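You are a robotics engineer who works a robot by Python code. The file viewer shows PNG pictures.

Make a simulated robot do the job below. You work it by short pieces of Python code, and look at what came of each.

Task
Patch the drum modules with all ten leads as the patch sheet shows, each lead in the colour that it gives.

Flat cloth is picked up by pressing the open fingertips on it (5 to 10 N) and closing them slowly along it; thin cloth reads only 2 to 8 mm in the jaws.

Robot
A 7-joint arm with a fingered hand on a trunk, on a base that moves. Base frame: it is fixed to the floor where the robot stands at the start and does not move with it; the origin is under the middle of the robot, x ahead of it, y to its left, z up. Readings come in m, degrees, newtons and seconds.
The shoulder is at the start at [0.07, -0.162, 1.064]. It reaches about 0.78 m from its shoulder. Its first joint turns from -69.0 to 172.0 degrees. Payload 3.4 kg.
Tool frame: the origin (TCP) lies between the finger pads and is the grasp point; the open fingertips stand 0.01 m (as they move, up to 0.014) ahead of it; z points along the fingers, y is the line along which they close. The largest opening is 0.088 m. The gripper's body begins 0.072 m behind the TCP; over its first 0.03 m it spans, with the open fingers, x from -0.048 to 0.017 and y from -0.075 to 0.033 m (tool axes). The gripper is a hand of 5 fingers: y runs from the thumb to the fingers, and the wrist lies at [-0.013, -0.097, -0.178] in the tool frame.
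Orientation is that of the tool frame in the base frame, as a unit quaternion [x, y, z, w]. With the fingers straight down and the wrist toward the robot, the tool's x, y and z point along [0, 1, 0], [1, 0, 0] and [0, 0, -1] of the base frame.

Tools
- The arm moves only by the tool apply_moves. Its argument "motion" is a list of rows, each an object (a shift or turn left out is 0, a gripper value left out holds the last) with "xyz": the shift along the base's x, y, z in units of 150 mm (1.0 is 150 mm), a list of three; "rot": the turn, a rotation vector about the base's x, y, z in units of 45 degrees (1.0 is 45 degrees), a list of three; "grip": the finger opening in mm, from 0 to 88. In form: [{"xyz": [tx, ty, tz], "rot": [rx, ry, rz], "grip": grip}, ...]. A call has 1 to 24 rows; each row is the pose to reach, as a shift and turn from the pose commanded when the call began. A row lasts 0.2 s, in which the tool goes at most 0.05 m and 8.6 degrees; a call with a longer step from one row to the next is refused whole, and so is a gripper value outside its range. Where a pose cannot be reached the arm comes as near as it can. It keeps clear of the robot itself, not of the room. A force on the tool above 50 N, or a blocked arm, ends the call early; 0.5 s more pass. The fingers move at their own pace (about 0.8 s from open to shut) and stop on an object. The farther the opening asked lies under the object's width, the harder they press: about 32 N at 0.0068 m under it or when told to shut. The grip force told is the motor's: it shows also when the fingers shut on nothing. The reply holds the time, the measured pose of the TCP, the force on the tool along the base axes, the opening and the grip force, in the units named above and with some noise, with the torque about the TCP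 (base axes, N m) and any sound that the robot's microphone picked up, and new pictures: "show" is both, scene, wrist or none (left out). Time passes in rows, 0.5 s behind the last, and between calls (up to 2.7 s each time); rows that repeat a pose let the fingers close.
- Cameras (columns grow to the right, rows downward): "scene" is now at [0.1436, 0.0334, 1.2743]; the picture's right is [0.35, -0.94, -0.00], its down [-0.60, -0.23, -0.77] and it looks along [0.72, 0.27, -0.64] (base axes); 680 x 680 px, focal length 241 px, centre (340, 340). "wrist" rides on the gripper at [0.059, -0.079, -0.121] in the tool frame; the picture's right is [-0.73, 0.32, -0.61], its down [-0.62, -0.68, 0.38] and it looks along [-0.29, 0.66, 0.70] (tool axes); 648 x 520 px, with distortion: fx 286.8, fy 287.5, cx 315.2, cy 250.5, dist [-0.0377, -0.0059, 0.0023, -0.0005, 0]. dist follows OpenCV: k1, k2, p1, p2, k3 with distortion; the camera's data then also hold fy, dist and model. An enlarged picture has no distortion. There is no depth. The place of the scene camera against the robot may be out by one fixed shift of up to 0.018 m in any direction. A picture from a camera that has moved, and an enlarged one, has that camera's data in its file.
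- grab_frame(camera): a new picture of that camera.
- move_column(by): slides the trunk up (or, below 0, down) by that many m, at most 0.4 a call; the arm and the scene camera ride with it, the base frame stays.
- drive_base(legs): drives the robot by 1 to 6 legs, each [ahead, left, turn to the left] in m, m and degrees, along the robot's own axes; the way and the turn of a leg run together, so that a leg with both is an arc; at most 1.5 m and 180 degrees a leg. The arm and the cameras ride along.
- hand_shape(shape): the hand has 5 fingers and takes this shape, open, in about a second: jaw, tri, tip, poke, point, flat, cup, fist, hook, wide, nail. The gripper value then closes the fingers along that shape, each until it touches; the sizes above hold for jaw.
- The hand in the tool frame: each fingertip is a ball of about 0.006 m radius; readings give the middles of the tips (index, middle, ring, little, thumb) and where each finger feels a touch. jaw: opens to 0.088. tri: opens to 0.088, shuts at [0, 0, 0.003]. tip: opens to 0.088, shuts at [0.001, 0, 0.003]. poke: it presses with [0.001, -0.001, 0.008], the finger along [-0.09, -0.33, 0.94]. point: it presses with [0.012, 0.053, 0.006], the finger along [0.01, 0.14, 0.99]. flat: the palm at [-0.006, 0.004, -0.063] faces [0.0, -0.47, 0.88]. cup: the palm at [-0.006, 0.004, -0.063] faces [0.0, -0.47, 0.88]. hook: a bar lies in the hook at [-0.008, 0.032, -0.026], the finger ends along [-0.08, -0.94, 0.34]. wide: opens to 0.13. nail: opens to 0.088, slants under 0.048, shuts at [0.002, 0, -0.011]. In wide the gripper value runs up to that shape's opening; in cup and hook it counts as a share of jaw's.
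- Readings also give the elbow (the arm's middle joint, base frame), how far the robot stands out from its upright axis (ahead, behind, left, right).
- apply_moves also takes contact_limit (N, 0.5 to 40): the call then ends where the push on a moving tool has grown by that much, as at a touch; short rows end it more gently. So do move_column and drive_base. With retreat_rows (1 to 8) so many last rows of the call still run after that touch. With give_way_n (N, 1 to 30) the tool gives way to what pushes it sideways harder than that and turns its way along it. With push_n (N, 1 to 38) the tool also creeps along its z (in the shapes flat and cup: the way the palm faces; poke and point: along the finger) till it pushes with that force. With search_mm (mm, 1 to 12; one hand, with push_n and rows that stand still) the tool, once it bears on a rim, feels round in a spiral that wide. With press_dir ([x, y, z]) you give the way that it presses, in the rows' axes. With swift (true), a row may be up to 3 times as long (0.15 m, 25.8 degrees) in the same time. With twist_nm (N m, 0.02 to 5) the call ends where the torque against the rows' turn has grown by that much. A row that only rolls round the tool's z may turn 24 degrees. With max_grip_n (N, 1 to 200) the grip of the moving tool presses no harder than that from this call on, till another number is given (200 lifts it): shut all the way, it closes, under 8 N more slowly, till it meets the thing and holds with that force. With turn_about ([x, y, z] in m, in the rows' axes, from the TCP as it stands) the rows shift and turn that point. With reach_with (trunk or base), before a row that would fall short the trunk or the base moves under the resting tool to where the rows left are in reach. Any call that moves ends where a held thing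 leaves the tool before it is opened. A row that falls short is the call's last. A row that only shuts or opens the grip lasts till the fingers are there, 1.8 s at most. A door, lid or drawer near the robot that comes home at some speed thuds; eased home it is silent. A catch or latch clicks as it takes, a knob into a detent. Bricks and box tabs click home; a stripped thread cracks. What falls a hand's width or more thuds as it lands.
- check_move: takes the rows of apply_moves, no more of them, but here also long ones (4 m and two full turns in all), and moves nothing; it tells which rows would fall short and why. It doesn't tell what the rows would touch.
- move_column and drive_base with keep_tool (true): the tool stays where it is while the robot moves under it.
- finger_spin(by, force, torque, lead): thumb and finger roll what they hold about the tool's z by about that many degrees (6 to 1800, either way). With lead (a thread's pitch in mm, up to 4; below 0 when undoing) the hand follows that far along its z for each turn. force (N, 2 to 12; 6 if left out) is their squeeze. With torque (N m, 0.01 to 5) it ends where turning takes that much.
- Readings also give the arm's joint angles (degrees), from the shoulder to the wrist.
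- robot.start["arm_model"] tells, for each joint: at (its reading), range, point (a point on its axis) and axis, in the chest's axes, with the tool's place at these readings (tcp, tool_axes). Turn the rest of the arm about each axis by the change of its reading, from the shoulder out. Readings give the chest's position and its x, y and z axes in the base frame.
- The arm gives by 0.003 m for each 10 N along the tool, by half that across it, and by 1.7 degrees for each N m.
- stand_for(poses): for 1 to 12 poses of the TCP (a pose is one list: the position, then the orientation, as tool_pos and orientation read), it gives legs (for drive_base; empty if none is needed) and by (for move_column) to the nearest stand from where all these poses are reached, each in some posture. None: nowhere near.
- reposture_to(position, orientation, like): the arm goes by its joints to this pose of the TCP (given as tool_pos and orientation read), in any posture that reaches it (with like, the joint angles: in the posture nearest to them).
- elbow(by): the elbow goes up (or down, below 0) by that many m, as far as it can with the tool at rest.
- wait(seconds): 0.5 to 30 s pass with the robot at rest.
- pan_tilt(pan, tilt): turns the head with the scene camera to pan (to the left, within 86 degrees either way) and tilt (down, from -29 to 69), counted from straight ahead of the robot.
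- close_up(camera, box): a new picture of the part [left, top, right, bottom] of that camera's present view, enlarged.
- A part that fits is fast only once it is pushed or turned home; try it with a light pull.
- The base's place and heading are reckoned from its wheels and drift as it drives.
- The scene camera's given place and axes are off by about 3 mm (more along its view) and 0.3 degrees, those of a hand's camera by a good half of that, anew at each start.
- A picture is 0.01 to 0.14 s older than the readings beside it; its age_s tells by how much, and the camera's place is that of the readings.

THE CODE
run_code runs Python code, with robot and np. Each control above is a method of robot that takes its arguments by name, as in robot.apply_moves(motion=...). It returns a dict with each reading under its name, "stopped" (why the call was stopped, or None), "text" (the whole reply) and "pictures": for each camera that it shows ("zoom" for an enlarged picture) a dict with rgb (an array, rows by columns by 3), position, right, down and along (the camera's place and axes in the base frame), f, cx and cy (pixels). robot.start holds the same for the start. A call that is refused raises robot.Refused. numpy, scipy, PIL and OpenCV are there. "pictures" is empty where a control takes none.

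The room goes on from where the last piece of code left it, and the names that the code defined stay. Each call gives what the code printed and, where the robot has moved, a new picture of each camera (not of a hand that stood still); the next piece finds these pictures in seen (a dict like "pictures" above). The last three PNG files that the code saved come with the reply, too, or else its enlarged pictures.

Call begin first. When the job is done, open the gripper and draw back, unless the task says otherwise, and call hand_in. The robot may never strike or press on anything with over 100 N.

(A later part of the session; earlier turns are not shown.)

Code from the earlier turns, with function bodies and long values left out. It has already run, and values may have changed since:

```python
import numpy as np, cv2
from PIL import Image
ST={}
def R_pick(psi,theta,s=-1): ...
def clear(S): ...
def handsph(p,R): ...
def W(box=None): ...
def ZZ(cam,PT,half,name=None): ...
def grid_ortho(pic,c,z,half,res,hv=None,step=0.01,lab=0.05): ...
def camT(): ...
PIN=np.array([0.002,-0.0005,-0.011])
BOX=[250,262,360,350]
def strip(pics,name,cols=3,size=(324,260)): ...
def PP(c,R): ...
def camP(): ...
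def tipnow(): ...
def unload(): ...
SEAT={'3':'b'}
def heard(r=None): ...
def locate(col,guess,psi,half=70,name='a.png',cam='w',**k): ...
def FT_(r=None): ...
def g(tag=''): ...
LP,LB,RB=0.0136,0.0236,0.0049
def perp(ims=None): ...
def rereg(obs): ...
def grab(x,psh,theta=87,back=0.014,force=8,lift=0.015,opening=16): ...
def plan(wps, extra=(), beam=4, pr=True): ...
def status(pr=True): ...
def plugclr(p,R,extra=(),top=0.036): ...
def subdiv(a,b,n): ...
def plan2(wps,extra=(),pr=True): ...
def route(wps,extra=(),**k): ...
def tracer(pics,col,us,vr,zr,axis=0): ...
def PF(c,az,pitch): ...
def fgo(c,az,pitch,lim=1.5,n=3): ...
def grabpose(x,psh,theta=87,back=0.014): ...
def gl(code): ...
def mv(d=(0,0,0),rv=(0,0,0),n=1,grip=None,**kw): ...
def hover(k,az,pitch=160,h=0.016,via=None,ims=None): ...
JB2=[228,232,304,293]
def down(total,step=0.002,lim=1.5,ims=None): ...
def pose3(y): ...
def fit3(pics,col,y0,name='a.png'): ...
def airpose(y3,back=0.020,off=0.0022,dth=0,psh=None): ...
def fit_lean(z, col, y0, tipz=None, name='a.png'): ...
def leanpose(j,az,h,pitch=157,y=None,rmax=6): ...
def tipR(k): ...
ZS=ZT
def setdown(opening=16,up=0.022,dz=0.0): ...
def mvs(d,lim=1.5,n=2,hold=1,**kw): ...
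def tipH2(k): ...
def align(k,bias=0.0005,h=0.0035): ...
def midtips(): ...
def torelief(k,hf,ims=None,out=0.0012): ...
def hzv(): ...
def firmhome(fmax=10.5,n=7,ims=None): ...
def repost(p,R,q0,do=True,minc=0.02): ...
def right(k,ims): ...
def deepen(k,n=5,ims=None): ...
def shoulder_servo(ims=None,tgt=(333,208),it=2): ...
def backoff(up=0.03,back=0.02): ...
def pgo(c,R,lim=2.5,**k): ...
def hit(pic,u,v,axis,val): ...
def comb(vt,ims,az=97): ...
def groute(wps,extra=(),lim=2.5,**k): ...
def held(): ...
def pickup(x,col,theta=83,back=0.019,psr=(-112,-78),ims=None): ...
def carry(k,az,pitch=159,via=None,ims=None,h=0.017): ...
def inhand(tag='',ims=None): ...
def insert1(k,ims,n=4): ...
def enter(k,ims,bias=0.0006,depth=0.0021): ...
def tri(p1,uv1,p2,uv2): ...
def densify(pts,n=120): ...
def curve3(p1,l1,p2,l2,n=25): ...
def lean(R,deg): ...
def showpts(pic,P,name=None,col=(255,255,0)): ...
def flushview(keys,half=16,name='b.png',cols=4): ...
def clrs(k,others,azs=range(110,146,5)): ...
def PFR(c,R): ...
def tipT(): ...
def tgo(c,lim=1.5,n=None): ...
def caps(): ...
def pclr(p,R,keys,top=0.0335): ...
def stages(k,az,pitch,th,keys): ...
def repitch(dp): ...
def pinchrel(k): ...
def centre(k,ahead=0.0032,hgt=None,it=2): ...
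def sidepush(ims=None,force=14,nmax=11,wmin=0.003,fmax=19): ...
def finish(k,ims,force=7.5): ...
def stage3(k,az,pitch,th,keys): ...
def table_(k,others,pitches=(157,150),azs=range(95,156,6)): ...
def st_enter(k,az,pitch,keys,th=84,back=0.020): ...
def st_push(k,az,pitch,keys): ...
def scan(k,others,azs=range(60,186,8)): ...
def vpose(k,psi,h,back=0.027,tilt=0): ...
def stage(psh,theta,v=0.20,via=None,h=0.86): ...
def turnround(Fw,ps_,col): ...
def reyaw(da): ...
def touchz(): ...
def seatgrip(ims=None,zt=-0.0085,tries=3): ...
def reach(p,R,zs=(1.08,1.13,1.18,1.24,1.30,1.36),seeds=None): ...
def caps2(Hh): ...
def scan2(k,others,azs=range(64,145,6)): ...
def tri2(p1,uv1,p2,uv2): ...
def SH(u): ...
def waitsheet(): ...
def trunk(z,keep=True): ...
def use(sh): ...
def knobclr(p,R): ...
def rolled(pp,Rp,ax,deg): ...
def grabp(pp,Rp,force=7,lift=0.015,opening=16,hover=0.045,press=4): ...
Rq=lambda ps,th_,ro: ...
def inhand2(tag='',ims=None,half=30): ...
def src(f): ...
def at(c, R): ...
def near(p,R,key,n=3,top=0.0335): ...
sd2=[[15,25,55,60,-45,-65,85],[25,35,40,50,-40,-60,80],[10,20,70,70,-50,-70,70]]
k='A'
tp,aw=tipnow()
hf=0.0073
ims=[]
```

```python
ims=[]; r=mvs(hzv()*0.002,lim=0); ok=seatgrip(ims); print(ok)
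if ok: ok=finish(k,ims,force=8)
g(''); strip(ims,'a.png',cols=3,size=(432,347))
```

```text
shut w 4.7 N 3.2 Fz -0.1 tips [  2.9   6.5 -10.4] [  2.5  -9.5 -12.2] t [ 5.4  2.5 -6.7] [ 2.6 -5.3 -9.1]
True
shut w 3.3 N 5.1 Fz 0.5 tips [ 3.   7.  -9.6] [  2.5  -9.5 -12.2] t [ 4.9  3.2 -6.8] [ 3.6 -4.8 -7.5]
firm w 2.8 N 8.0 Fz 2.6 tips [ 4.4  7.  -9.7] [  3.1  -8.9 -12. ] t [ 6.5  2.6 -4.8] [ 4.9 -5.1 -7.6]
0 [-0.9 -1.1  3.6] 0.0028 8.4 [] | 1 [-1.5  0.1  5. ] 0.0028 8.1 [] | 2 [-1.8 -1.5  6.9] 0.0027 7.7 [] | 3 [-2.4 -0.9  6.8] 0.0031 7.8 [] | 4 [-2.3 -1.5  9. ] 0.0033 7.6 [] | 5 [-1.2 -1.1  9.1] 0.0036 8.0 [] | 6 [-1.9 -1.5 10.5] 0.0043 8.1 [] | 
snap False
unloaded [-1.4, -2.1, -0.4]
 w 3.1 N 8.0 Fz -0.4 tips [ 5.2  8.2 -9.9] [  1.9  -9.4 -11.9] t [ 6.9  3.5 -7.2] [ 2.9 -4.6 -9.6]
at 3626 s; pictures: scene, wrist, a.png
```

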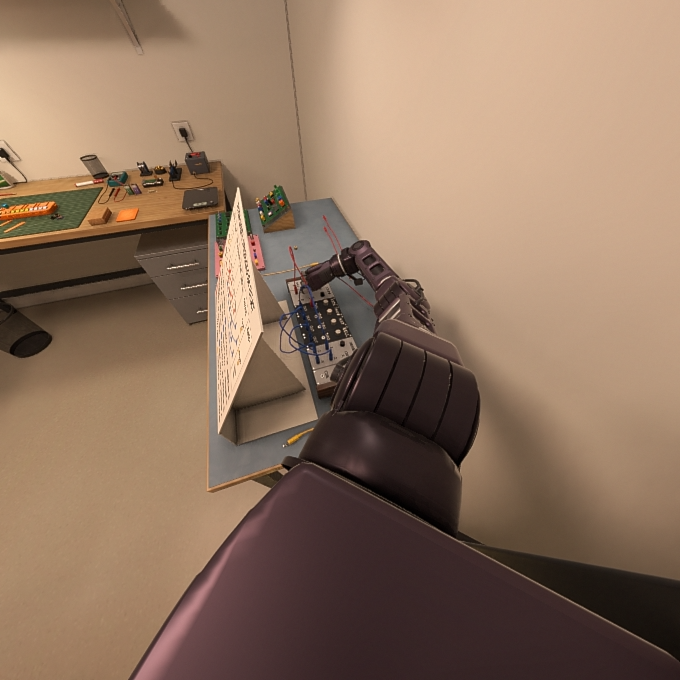

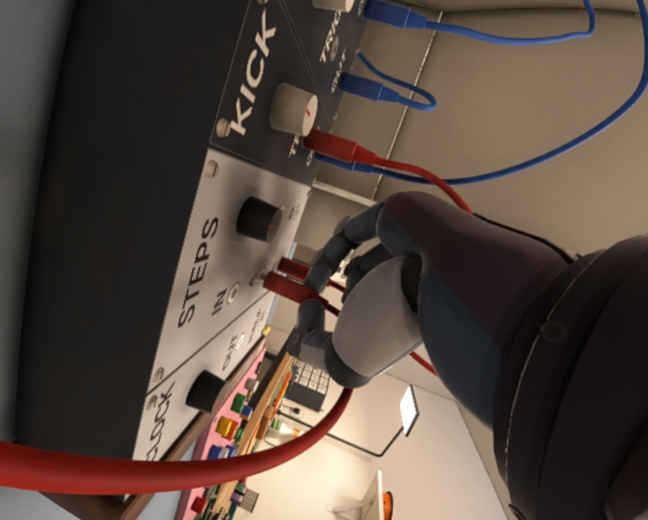

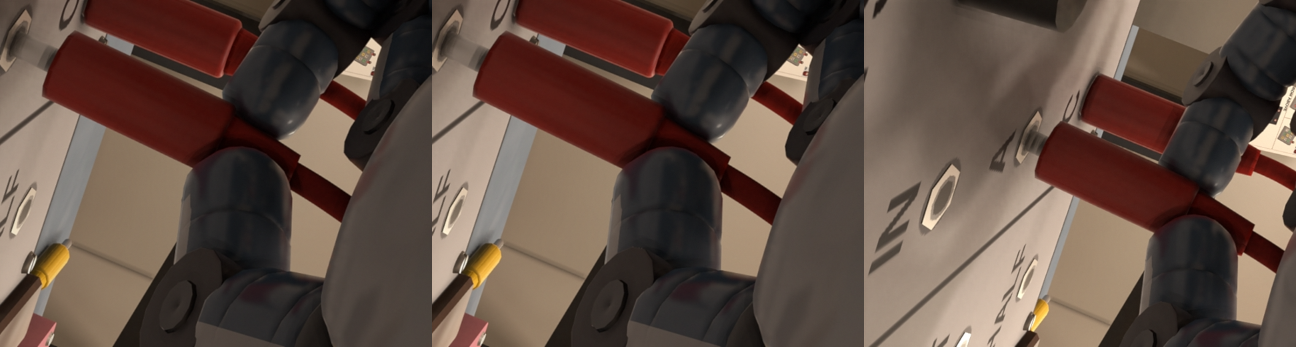

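```python
ims=[]; r=mv(grip=11,n=3,max_grip_n=5); hf=0.0036
d=centre(k,ahead=-0.0005,hgt=hf+0.0275); pinchrel(k); ims.append(W(BOX))
r=mv(grip=0,n=6,max_grip_n=4); g('shut'); print(FT_().round(1)); ims.append(W(BOX)); strip(ims,'a.png',cols=2,size=(648,520))
```

```text
n 6 jack ahead -0.1 side 0.8 pinch height 31.8
n 6 jack ahead -0.6 side 0.0 pinch height 30.5
n 6 jack ahead -0.5 side 0.0 pinch height 30.6
shut w 4.4 N 4.7 Fz 0.0 tips [ 2.9  7.1 -9.3] [  2.2  -8.6 -12.4] t [ 4.7  4.1 -9.4] [  2.7  -4.  -12.3]
[-1.4 -0.9  0. ]
at 3633 s; pictures: scene, wrist, a.png
```

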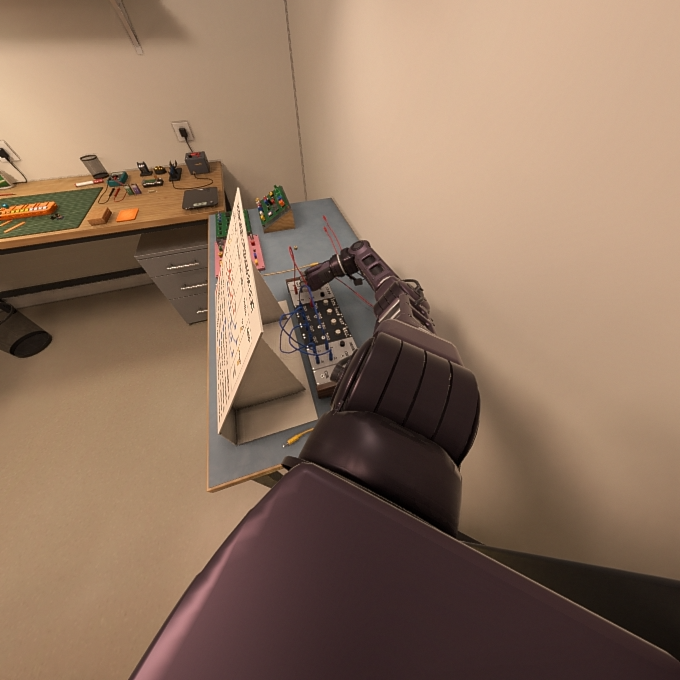

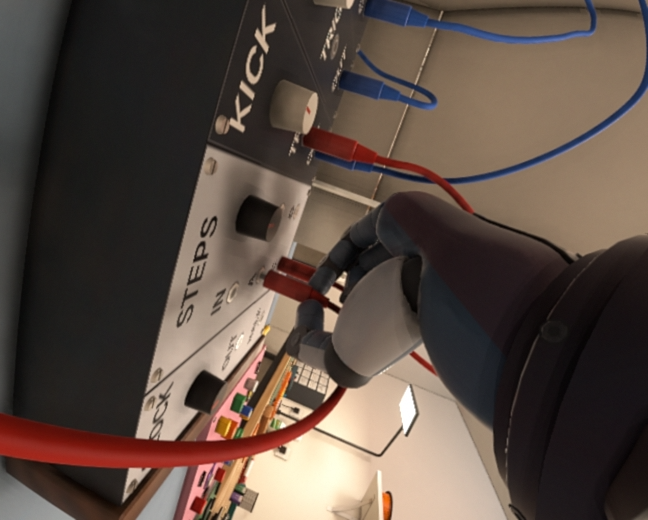

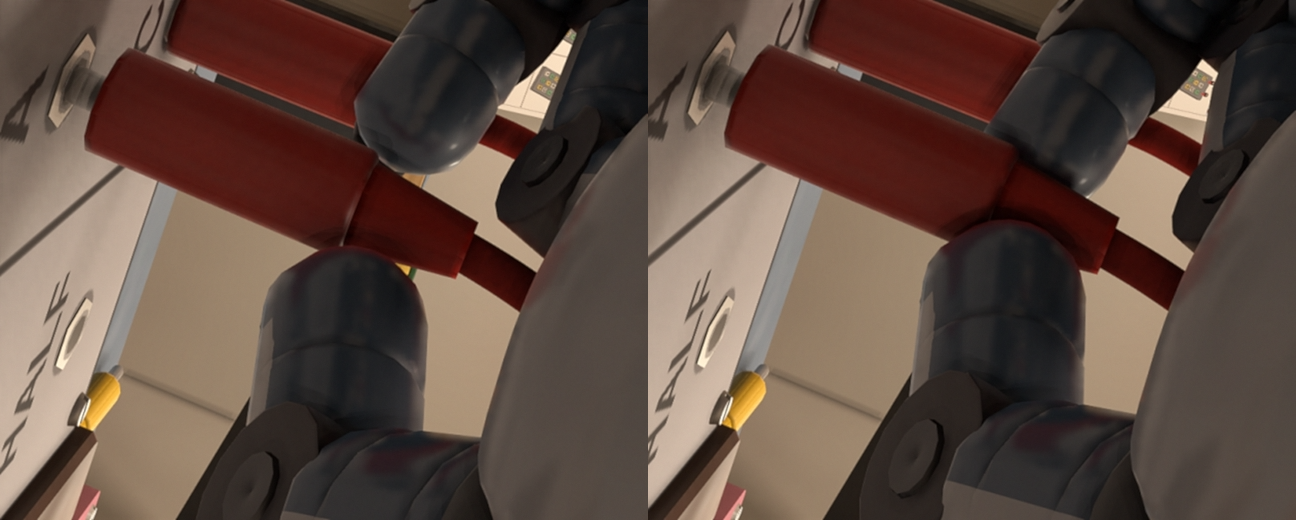

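```python
ims=[]; sd=np.cross([0,0,1],hzv()); r=mv(grip=10,n=3,max_grip_n=5); r=mvs(sd*0.0012+[0,0,0.0012],lim=0)
r=mv(grip=0,n=6,max_grip_n=5); g('shut'); print(FT_().round(1))
def push2(k,ims,force=11,fmax=15,n=12):
    r=mv(grip=0,n=6,max_grip_n=force); g('firm'); w0=r['grip_width']; snap=False; f0=0; after=0
    for i in range(n):
        f=FT_(); lat=np.r_[np.clip((np.abs(f[:2])>0.9)*f[:2]*0.0003,-0.0006,0.0006),0]
        r=mv(lat+[0,0,-0.0013],n=2); print(i,FT_().round(1),r['grip_width'],heard(),end=' | ')
        if heard(): snap=True
        elif snap: after+=1
        if snap and (r['force'][2]>10.5 and after>=1 or after>=4): break
        if r['force'][2]>fmax or r['grip_width']<0.0006 or r['grip_width']>max(w0+0.0014,0.0045): break
    print('snap',snap)
    if snap: SEAT[k]=ST['col']
    ims.append(W([215,235,345,339])); unload(); return snap
push2(k,ims); strip(ims,'a.png',cols=1,size=(648,520))
```

```text
shut w 4.0 N 5.0 Fz 0.7 tips [  3.3   7.3 -11.2] [  2.3  -9.2 -11.2] t [  5.7   2.5 -11.4] [  2.5  -3.8 -11.9]
[-1.3  0.   0.7]
firm w 3.0 N 11.2 Fz 4.2 tips [  6.4   5.5 -10. ] [  2.7  -8.2 -11.9] t [ 9.5  2.9 -8.3] [  3.5  -4.6 -11.5]
0 [-2.4 -0.3  5.7] 0.003 [] | 1 [-2.1  0.9  7.2] 0.0032 [] | 2 [-1.9  1.7  7.6] 0.0032 [] | 3 [-3.1  0.5  6.3] 0.003 [] | 4 [-4.4  1.3  6.5] 0.002 [] | 5 [-6.5  3.9  6.5] 0.0 [] | snap False
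unloaded [-4.3, 1.9, 1.0]
at 3643 s; pictures: scene, wrist, a.png
```

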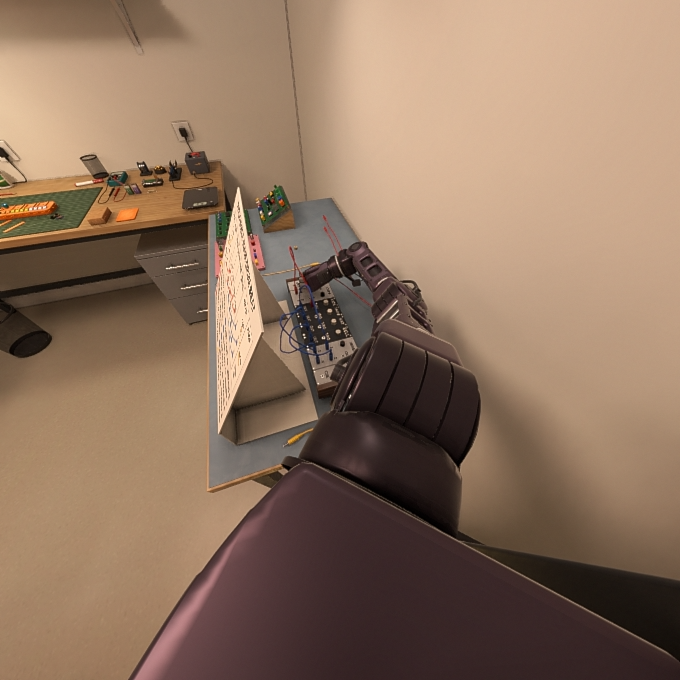

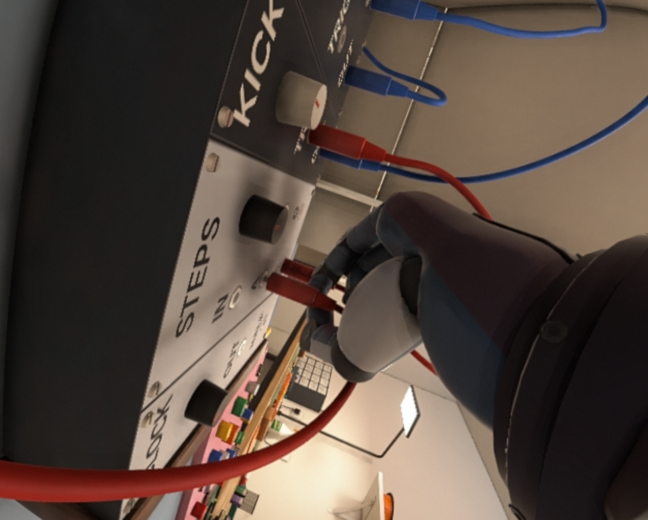

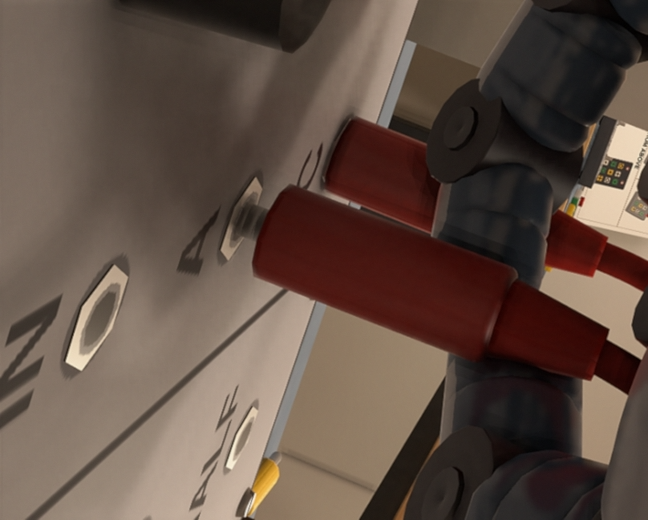

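```python
ims=[]; r=mv(grip=13,n=4,max_grip_n=5); print(FT_().round(1)); pinchrel(k)
d=centre(k,ahead=0.0012,hgt=hf+0.028,it=3); pinchrel(k); r=mv(grip=10,n=3); ims.append(W(BOX))
r=mv(grip=0,n=6,max_grip_n=4); g('shut'); print(FT_().round(1)); ims.append(W(BOX)); strip(ims,'a.png',cols=2,size=(648,520))
```

```text
[ 1.   0.  -0.3]
n 6 jack ahead -5.6 side -4.3 pinch height 27.2
n 6 jack ahead -5.6 side -4.3 pinch height 27.2
n 6 jack ahead 2.2 side 1.1 pinch height 31.8
n 6 jack ahead 1.6 side -0.6 pinch height 31.1
n 6 jack ahead 1.2 side -0.1 pinch height 31.4
shut w 3.5 N 4.4 Fz 0.5 tips [ 3.   7.1 -9.6] [  1.7  -8.1 -10.8] t [ 4.9  4.  -7.7] [ 3.2 -4.4 -9.4]
[-0.   0.7  0.5]
at 3651 s; pictures: scene, wrist, a.png
```

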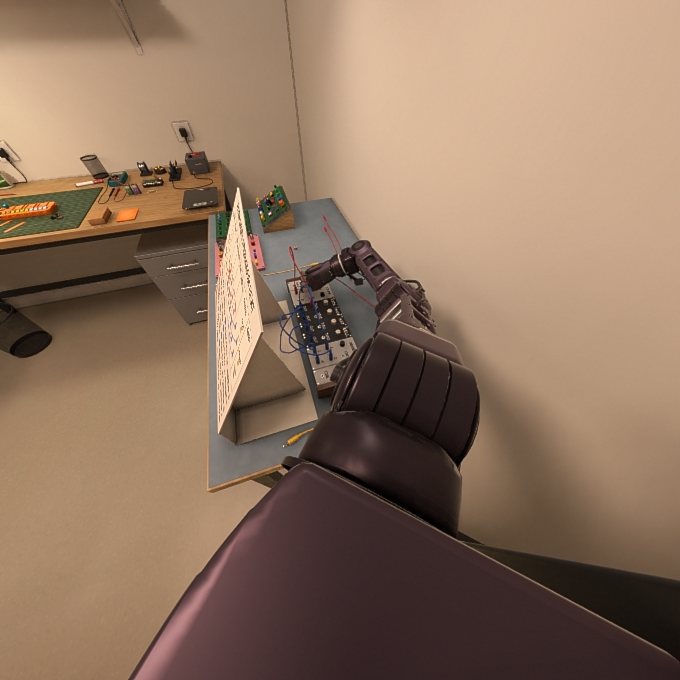

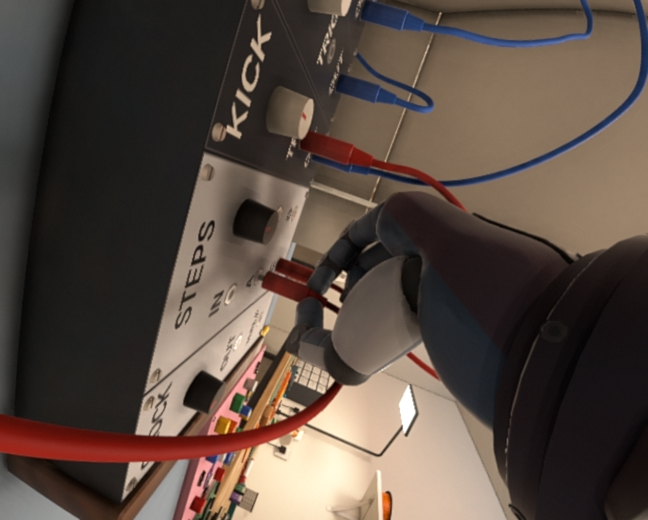

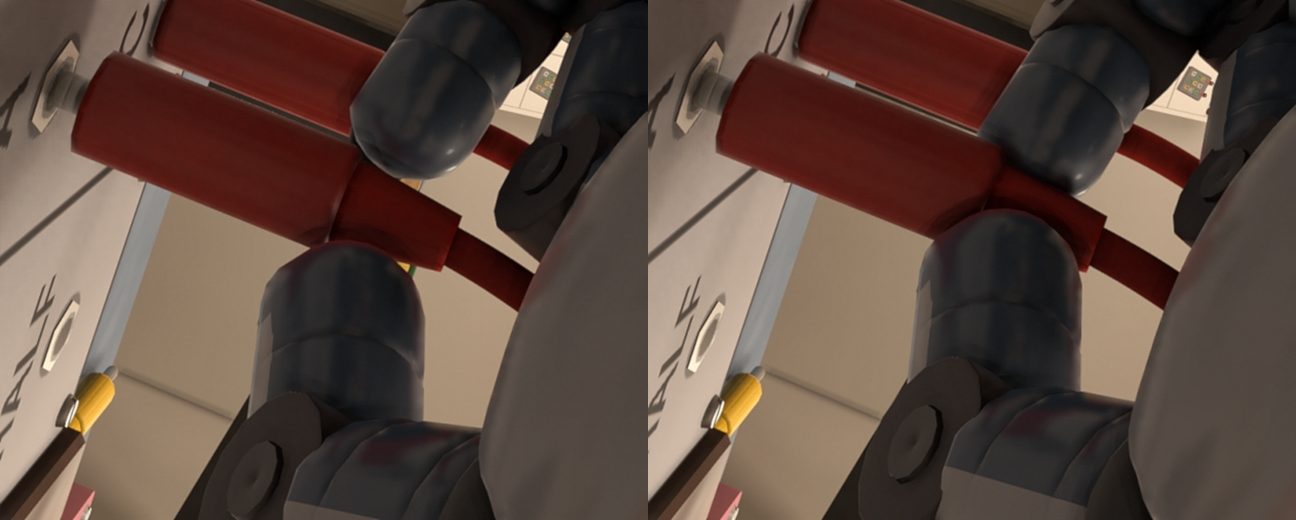

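```python
def push2(k,ims,force=9,fmax=14,n=12):
    r=mv(grip=0,n=6,max_grip_n=force); g('firm'); w0=r['grip_width']; snap=False; after=0
    for i in range(n):
        r=mv([0,0,-0.0013],n=2); print(i,FT_().round(1),r['grip_width'],heard(),end=' | ')
        if heard(): snap=True
        elif snap: after+=1
        if snap and (r['force'][2]>10.5 and after>=1 or after>=4): break
        if r['force'][2]>fmax or r['grip_width']<0.0012 or r['grip_width']>max(w0+0.0018,0.0048) or np.hypot(*FT_()[:2])>4.5: break
    print('snap',snap)
    if snap: SEAT[k]=ST['col']
    ims.append(W([215,235,345,339])); unload(); return snap
ims=[]; push2(k,ims); strip(ims,'a.png',cols=1,size=(648,520))
```

```text
firm w 2.3 N 9.5 Fz 1.0 tips [ 2.4  6.8 -9.7] [  1.7  -8.1 -10.8] t [ 4.2  4.3 -7.7] [ 3.6 -4.3 -9.6]
0 [0.1 0.4 3.9] 0.0023 [] | 1 [0.2 0.8 4.2] 0.0023 [] | 2 [-1.4  0.4  5.7] 0.0023 [] | 3 [-0.5  0.2  7.8] 0.0026 [] | 4 [-1.5 -0.9  6.4] 0.0025 [] | 5 [-1.5 -1.2  6.8] 0.0025 ['heard: snap'] | 6 [-2.2 -0.2  8. ] 0.0025 [] | 7 [-2.  -0.3  9.1] 0.0025 [] | 8 [-0.4 -0.1 11. ] 0.0025 [] | snap True
unloaded [-0.5, -0.5, -0.1]
at 3661 s; pictures: scene, wrist, a.png
```

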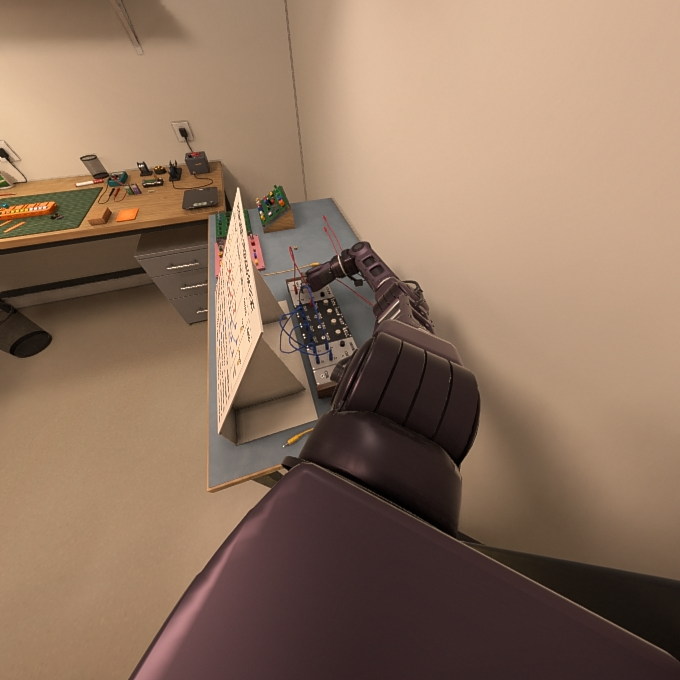

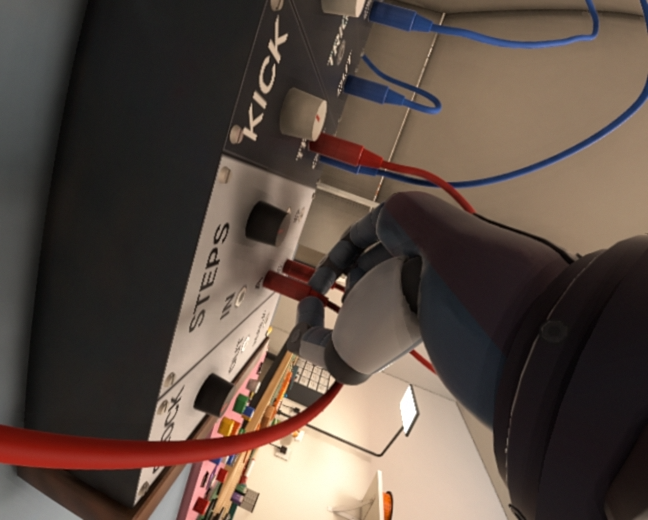

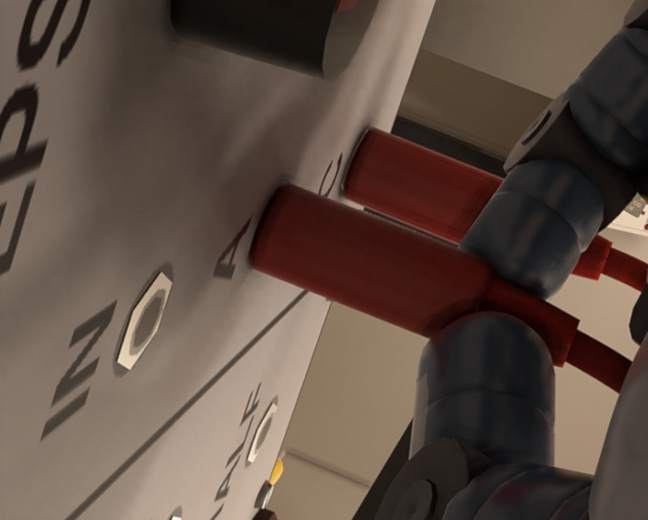

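```python
ims=[]
r=mv(grip=16,n=3,max_grip_n=5); r=mvs([0,0,0.005],lim=2); r=mvs(-hzv()*0.018+[0,0,0.006],lim=2,n=3); print(FT_().round(1),r['stopped']); ims.append(W())
r=mvs(-hzv()*0.016+[0,-0.006,0.010],lim=2,n=3); print(FT_().round(1),r['stopped']); ims.append(W())
ok=pgo([0.36,0.385,0.915],R_pick(120-180,140,1)); print(ok,FT_().round(1)); ims.append(W())
ims.append(ZZ('h',[0.42,0.38,0.85],130)); strip(ims,'a.png',cols=2,size=(648,520)); status()
```

```text
[-0.3  0.4  0.8] None
[-0.   0.8  0.3] None
True [0.3 0.3 0.6]
TCP [0.354 0.392 0.91 ] zc 1.18 J [ -20.   47.   52.   82.  100.  -79. -130.] arm {'wall': 0.036} hand {}
at 3674 s; pictures: scene, wrist, a.png
```

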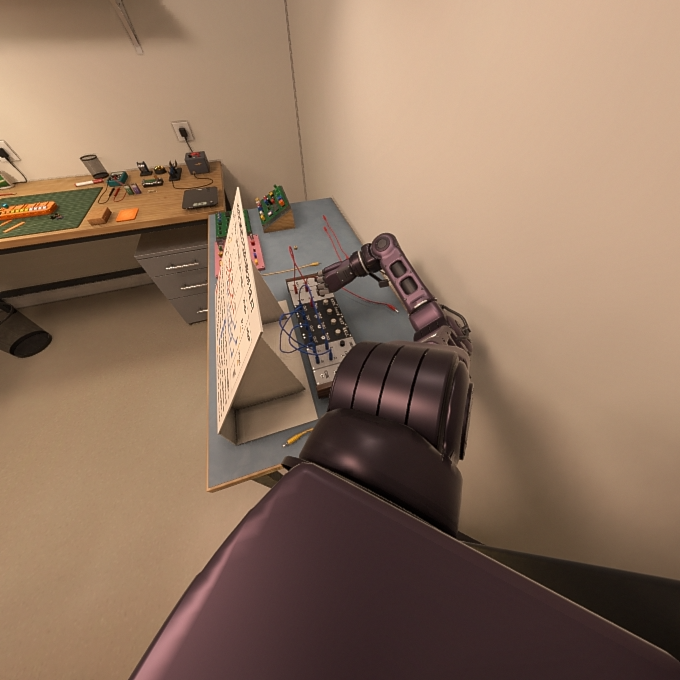

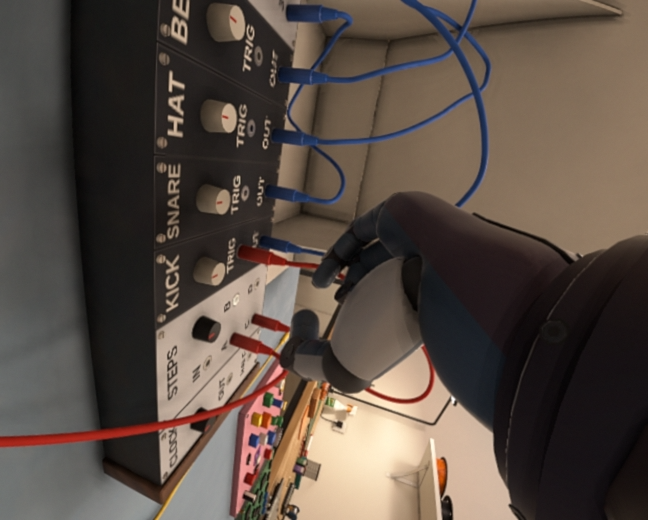

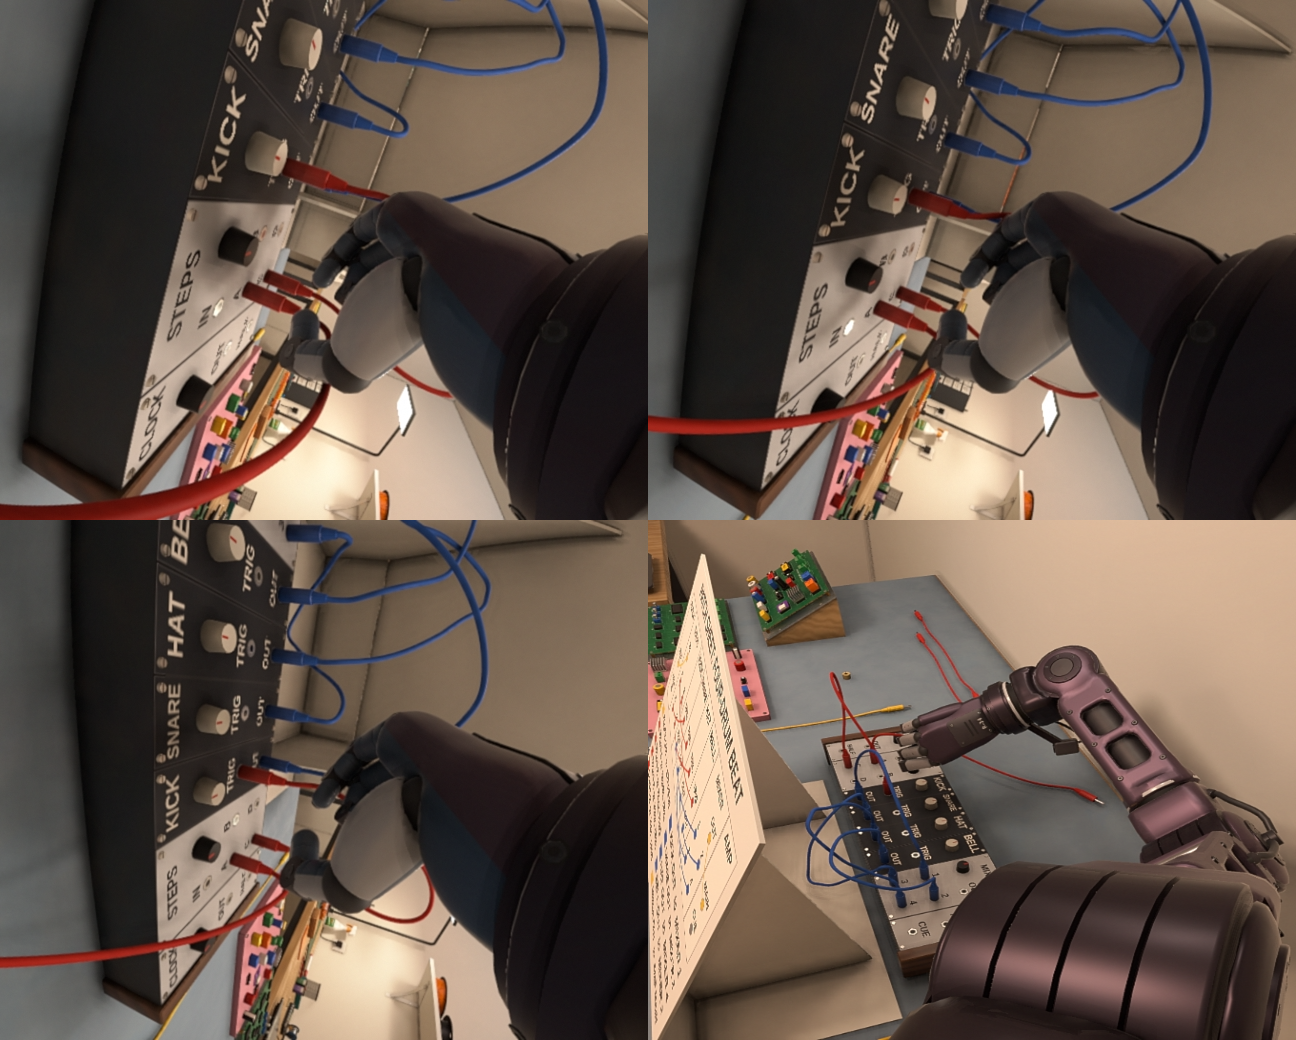

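```python
h=ZZ('h',[0.52,0.33,ZS],60); Image.fromarray(grid_ortho(h,[0.52,0.34],ZS+RB,0.08,0.0003)).save('o.png')
SH(0.165)
route([PP([0.42,0.34,0.925],R_pick(-95,110,1)),PP([0.48,0.30,0.92],R_pick(180,92,1)),PP([0.525,0.30,0.89],R_pick(135,88,1))])
w=W(); Image.fromarray(grid_ortho(w,[0.52,0.34],ZS+RB,0.08,0.0003)).save('o2.png')
```

```text
plan2 [('z', 1.32), '.', '.', '.'] margin 0.061 t 6.9
TCP [0.528 0.298 0.88 ] zc 1.32 J [ -4.  10.  72.  96.  -6. -69.  24.] arm {} hand {}
at 3702 s; pictures: scene, wrist, o.png, o2.png
```

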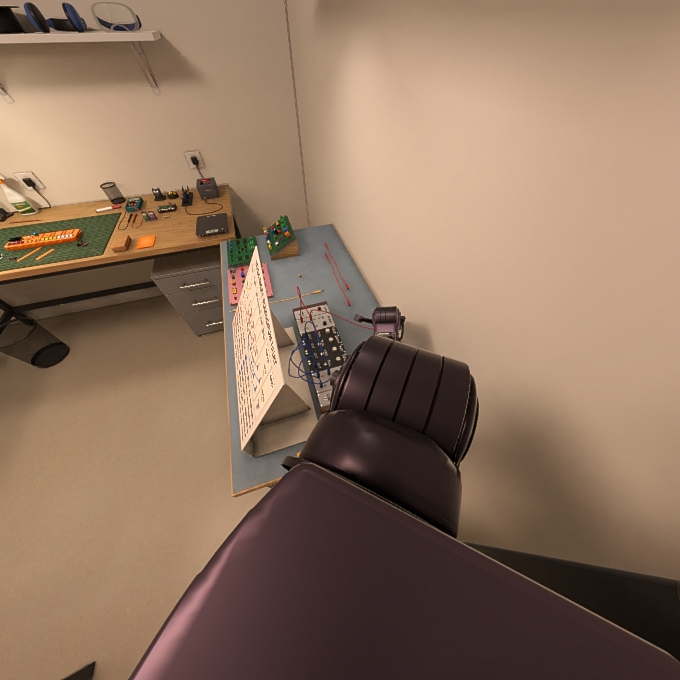

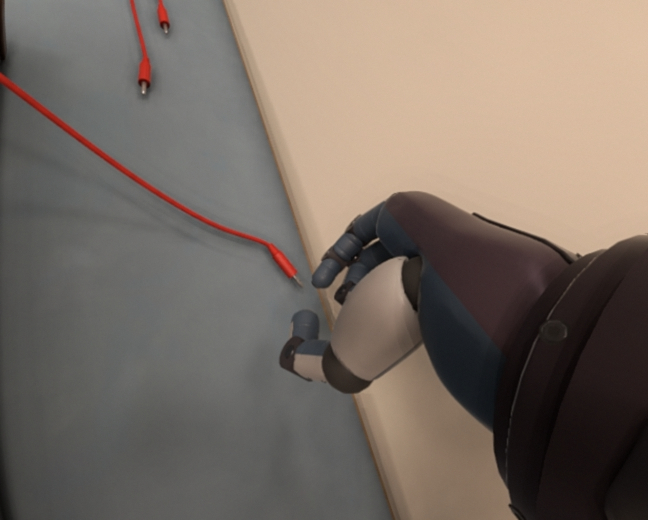

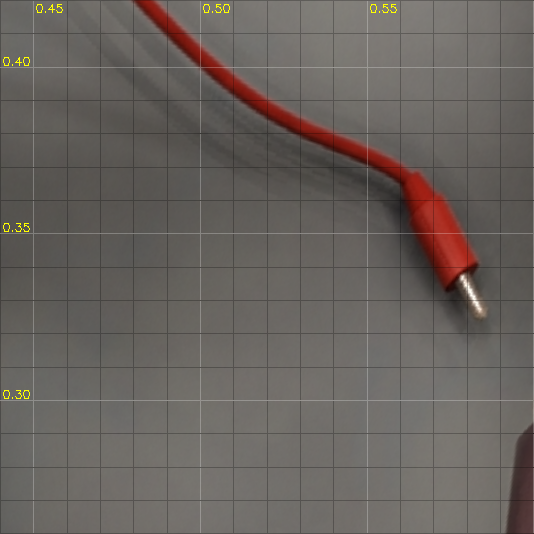

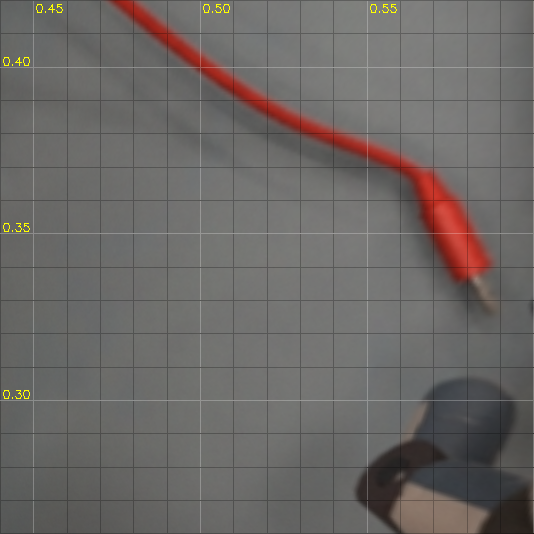

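```python
x,qv=locate('r',[0.581,0.338],-62,half=45)
for psh in (95,105,118):
    for ln in (0,-6,-12):
        for th_ in (88,):
            pp,Rp=grabpose(x,psh,th_,back=0.018); c=pp+Rp.apply(PIN); p2,R2=PP(c,lean(Rp,ln)); print(psh,ln,th_,{a:round(b,3) for a,b in clear(handsph(p2,R2)).items() if b<0.03},reach(p2,R2,zs=(1.25,1.32),seeds=sd2))
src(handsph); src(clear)
```

```text
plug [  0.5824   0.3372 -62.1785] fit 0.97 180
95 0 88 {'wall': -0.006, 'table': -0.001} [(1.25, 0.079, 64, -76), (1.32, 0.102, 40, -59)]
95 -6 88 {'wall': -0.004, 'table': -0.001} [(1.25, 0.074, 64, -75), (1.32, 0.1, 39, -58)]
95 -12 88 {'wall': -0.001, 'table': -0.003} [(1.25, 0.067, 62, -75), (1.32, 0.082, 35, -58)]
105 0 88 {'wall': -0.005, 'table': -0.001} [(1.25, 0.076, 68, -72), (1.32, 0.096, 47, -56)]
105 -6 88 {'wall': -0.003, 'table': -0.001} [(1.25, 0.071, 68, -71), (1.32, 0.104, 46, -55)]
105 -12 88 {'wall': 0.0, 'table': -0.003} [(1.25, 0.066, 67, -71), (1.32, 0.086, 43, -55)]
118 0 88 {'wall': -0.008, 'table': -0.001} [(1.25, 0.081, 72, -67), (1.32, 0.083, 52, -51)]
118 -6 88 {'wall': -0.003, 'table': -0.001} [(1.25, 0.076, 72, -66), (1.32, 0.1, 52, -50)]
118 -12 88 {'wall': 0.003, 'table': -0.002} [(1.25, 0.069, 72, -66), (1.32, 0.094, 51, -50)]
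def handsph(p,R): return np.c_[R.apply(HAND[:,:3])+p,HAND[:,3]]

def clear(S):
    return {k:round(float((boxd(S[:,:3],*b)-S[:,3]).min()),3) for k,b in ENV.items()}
at 3702 s; pictures: a.png
```

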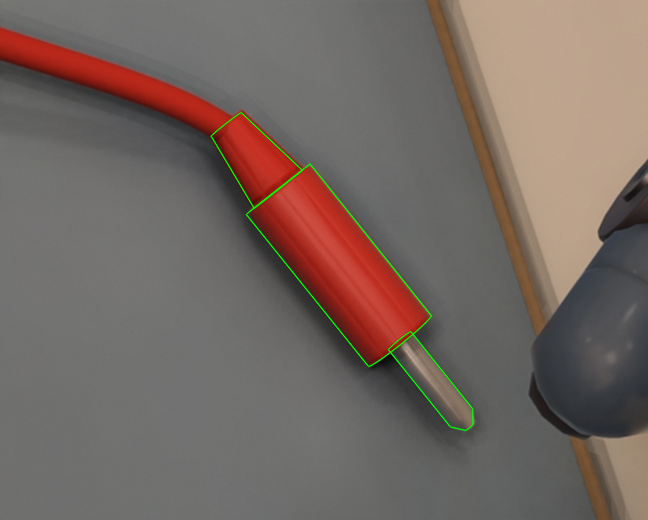

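```python
mv(grip=22,n=2,max_grip_n=5); R_=R_pick(142,88,1)
route([PP([0.495,0.40,0.85],R_)],extra=[PP([0.495,0.40,0.806],R_)]); ims=[W()]
ok=pgo([0.495,0.401,0.8085],R_); print(ok,FT_().round(1),camP()); ims.append(W())
ok=pgo([0.475,0.36,0.8085],R_pick(136,88,1)); print(ok,FT_().round(1)); ims.append(W())
ok=pgo([0.452,0.325,0.8085],R_pick(130,88,1)); print(ok,FT_().round(1)); ims.append(W())
strip(ims,'a.png',cols=2,size=(648,520))
```

```text
plan2 ['.'] margin 0.105 t 1.7
TCP [0.496 0.399 0.838] zc 1.32 J [  8.  22.  64.  66. -10. -54.  25.] arm {} hand {}
True [ 0.4  0.4 -0.1] [0.4943 0.4027 0.8085]
True [ 0.4 -0.3  0.4]
True [1.  0.1 1. ]
at 3715 s; pictures: scene, wrist, a.png
```

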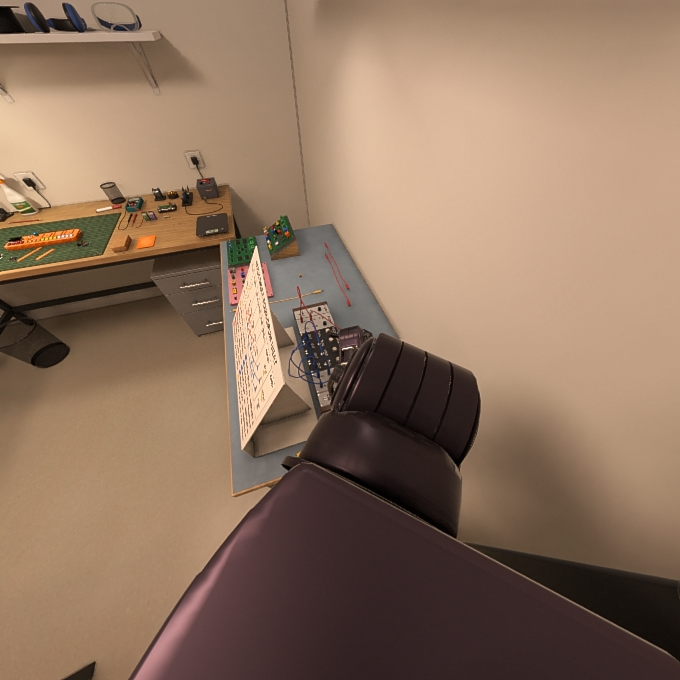

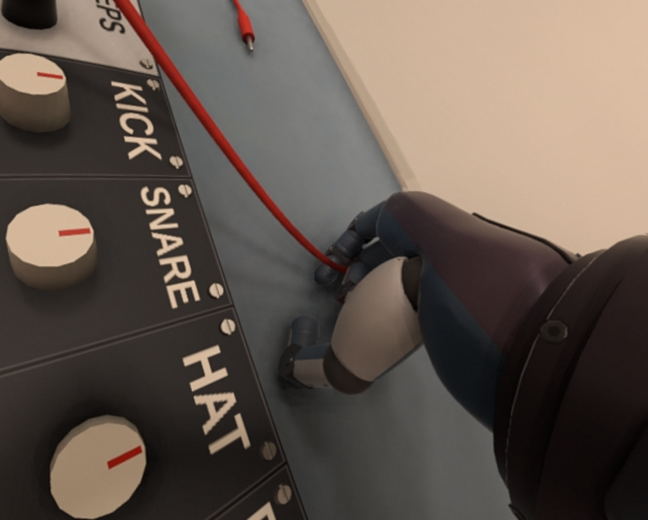

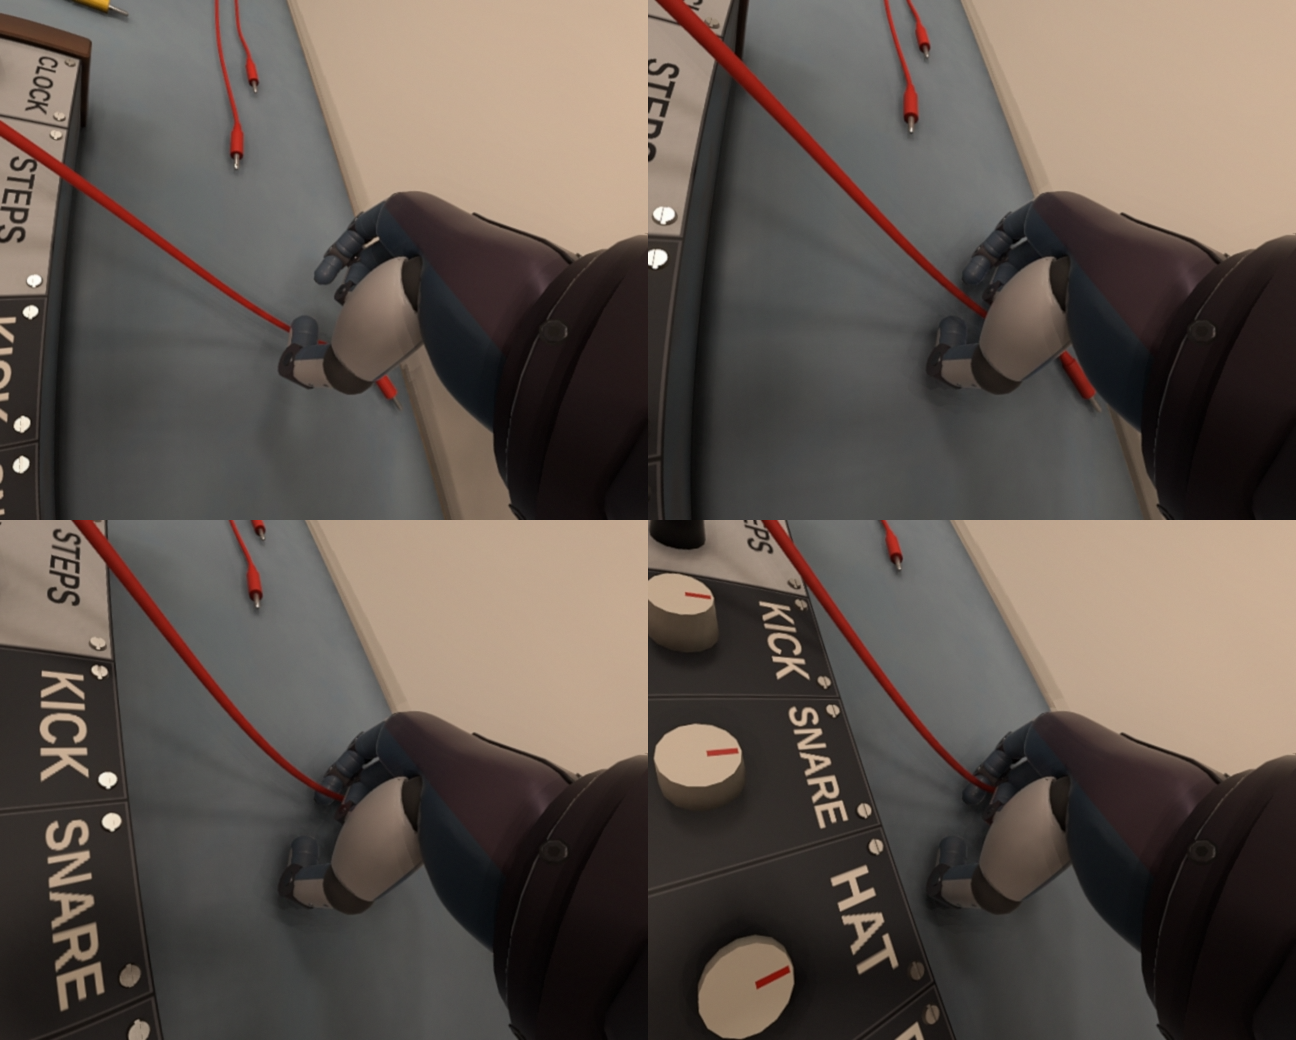

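```python
mv(grip=34,n=2,max_grip_n=5); ok=pgo([0.460,0.334,0.809],R_pick(130,88,1)); ims=[W()]
ok=pgo([0.462,0.336,0.84],R_pick(130,88,1)); print(ok,FT_().round(1)); ims.append(W()); mv(grip=16,n=2)
ok=pgo([0.50,0.26,0.885],R_pick(140,88,1)); w=W(); ims.append(w); strip(ims,'a.png',cols=3,size=(432,347))
Image.fromarray(grid_ortho(w,[0.51,0.31],ZS+RB,0.08,0.0003)).save('o2.png')
```

```text
True [-0.2 -0.1  0.6]
at 3729 s; pictures: scene, wrist, a.png, o2.png
```

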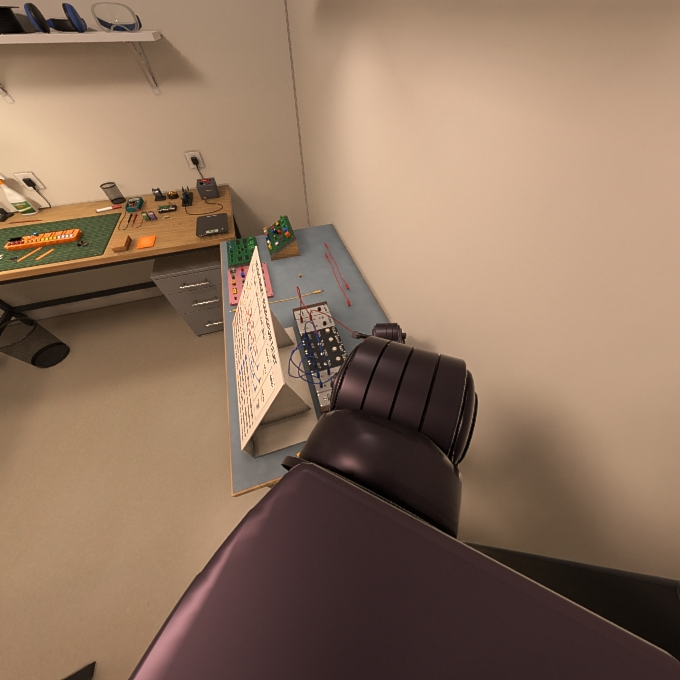

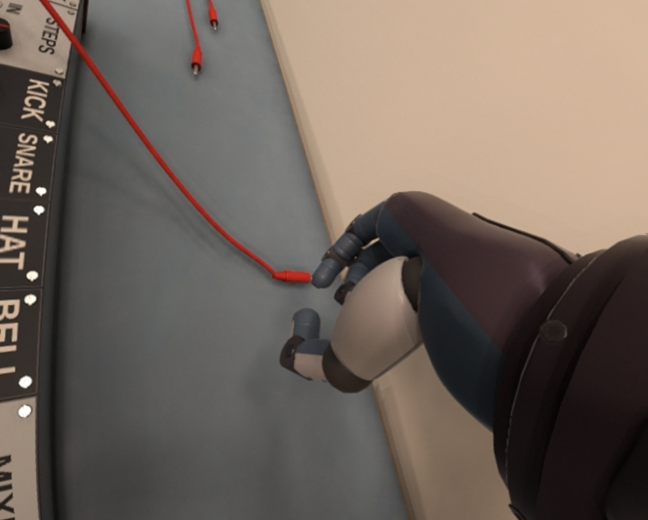

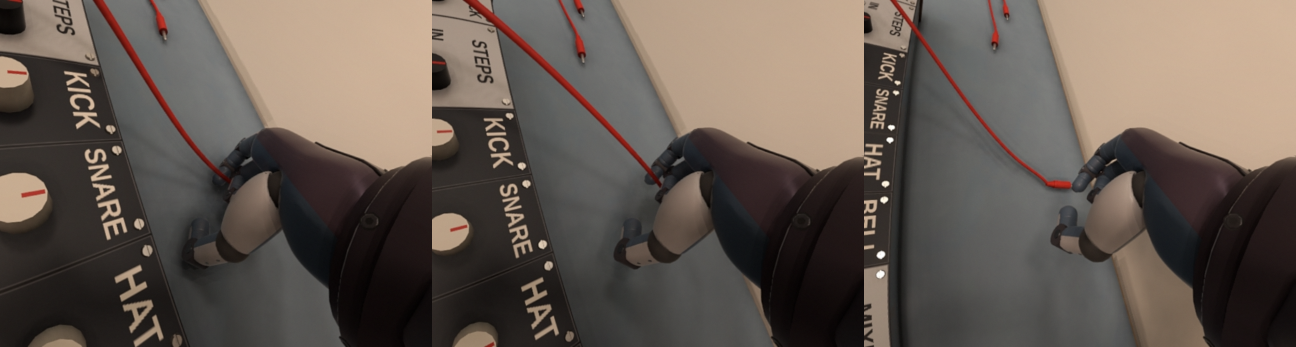

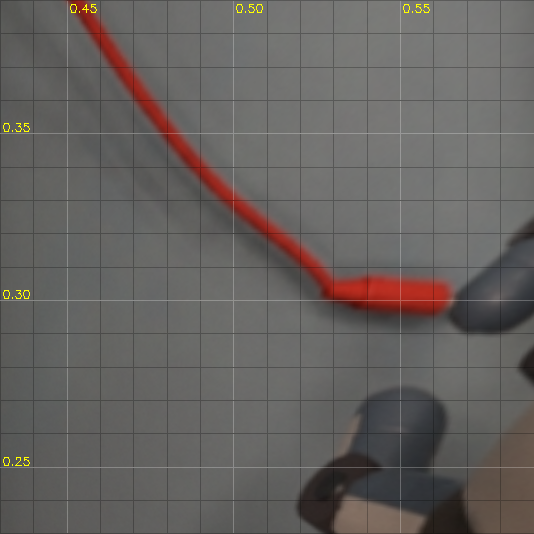

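```python
x,qv=locate('r',[0.564,0.301],-3,half=45)
for psh in (160,170,177):
    pp,Rp=grabpose(x,psh,90,back=0.016); print(psh,{a:round(b,3) for a,b in clear(handsph(pp,Rp)).items() if b<0.03},reach(pp,Rp,zs=(1.25,1.32),seeds=sd2))
```

```text
plug [ 0.5614  0.2995 -4.729 ] fit 0.95 159
160 {'wall': 0.014, 'table': -0.001} [(1.25, 0.056, 88, -58), (1.32, 0.056, 72, -41)]
170 {'wall': 0.016, 'table': -0.001} [(1.25, 0.039, 86, -53), (1.32, 0.039, 69, -36)]
177 {'wall': 0.015, 'table': -0.001} [(1.25, 0.026, 84, -50), (1.32, 0.025, 67, -32)]
at 3730 s; pictures: a.png
```

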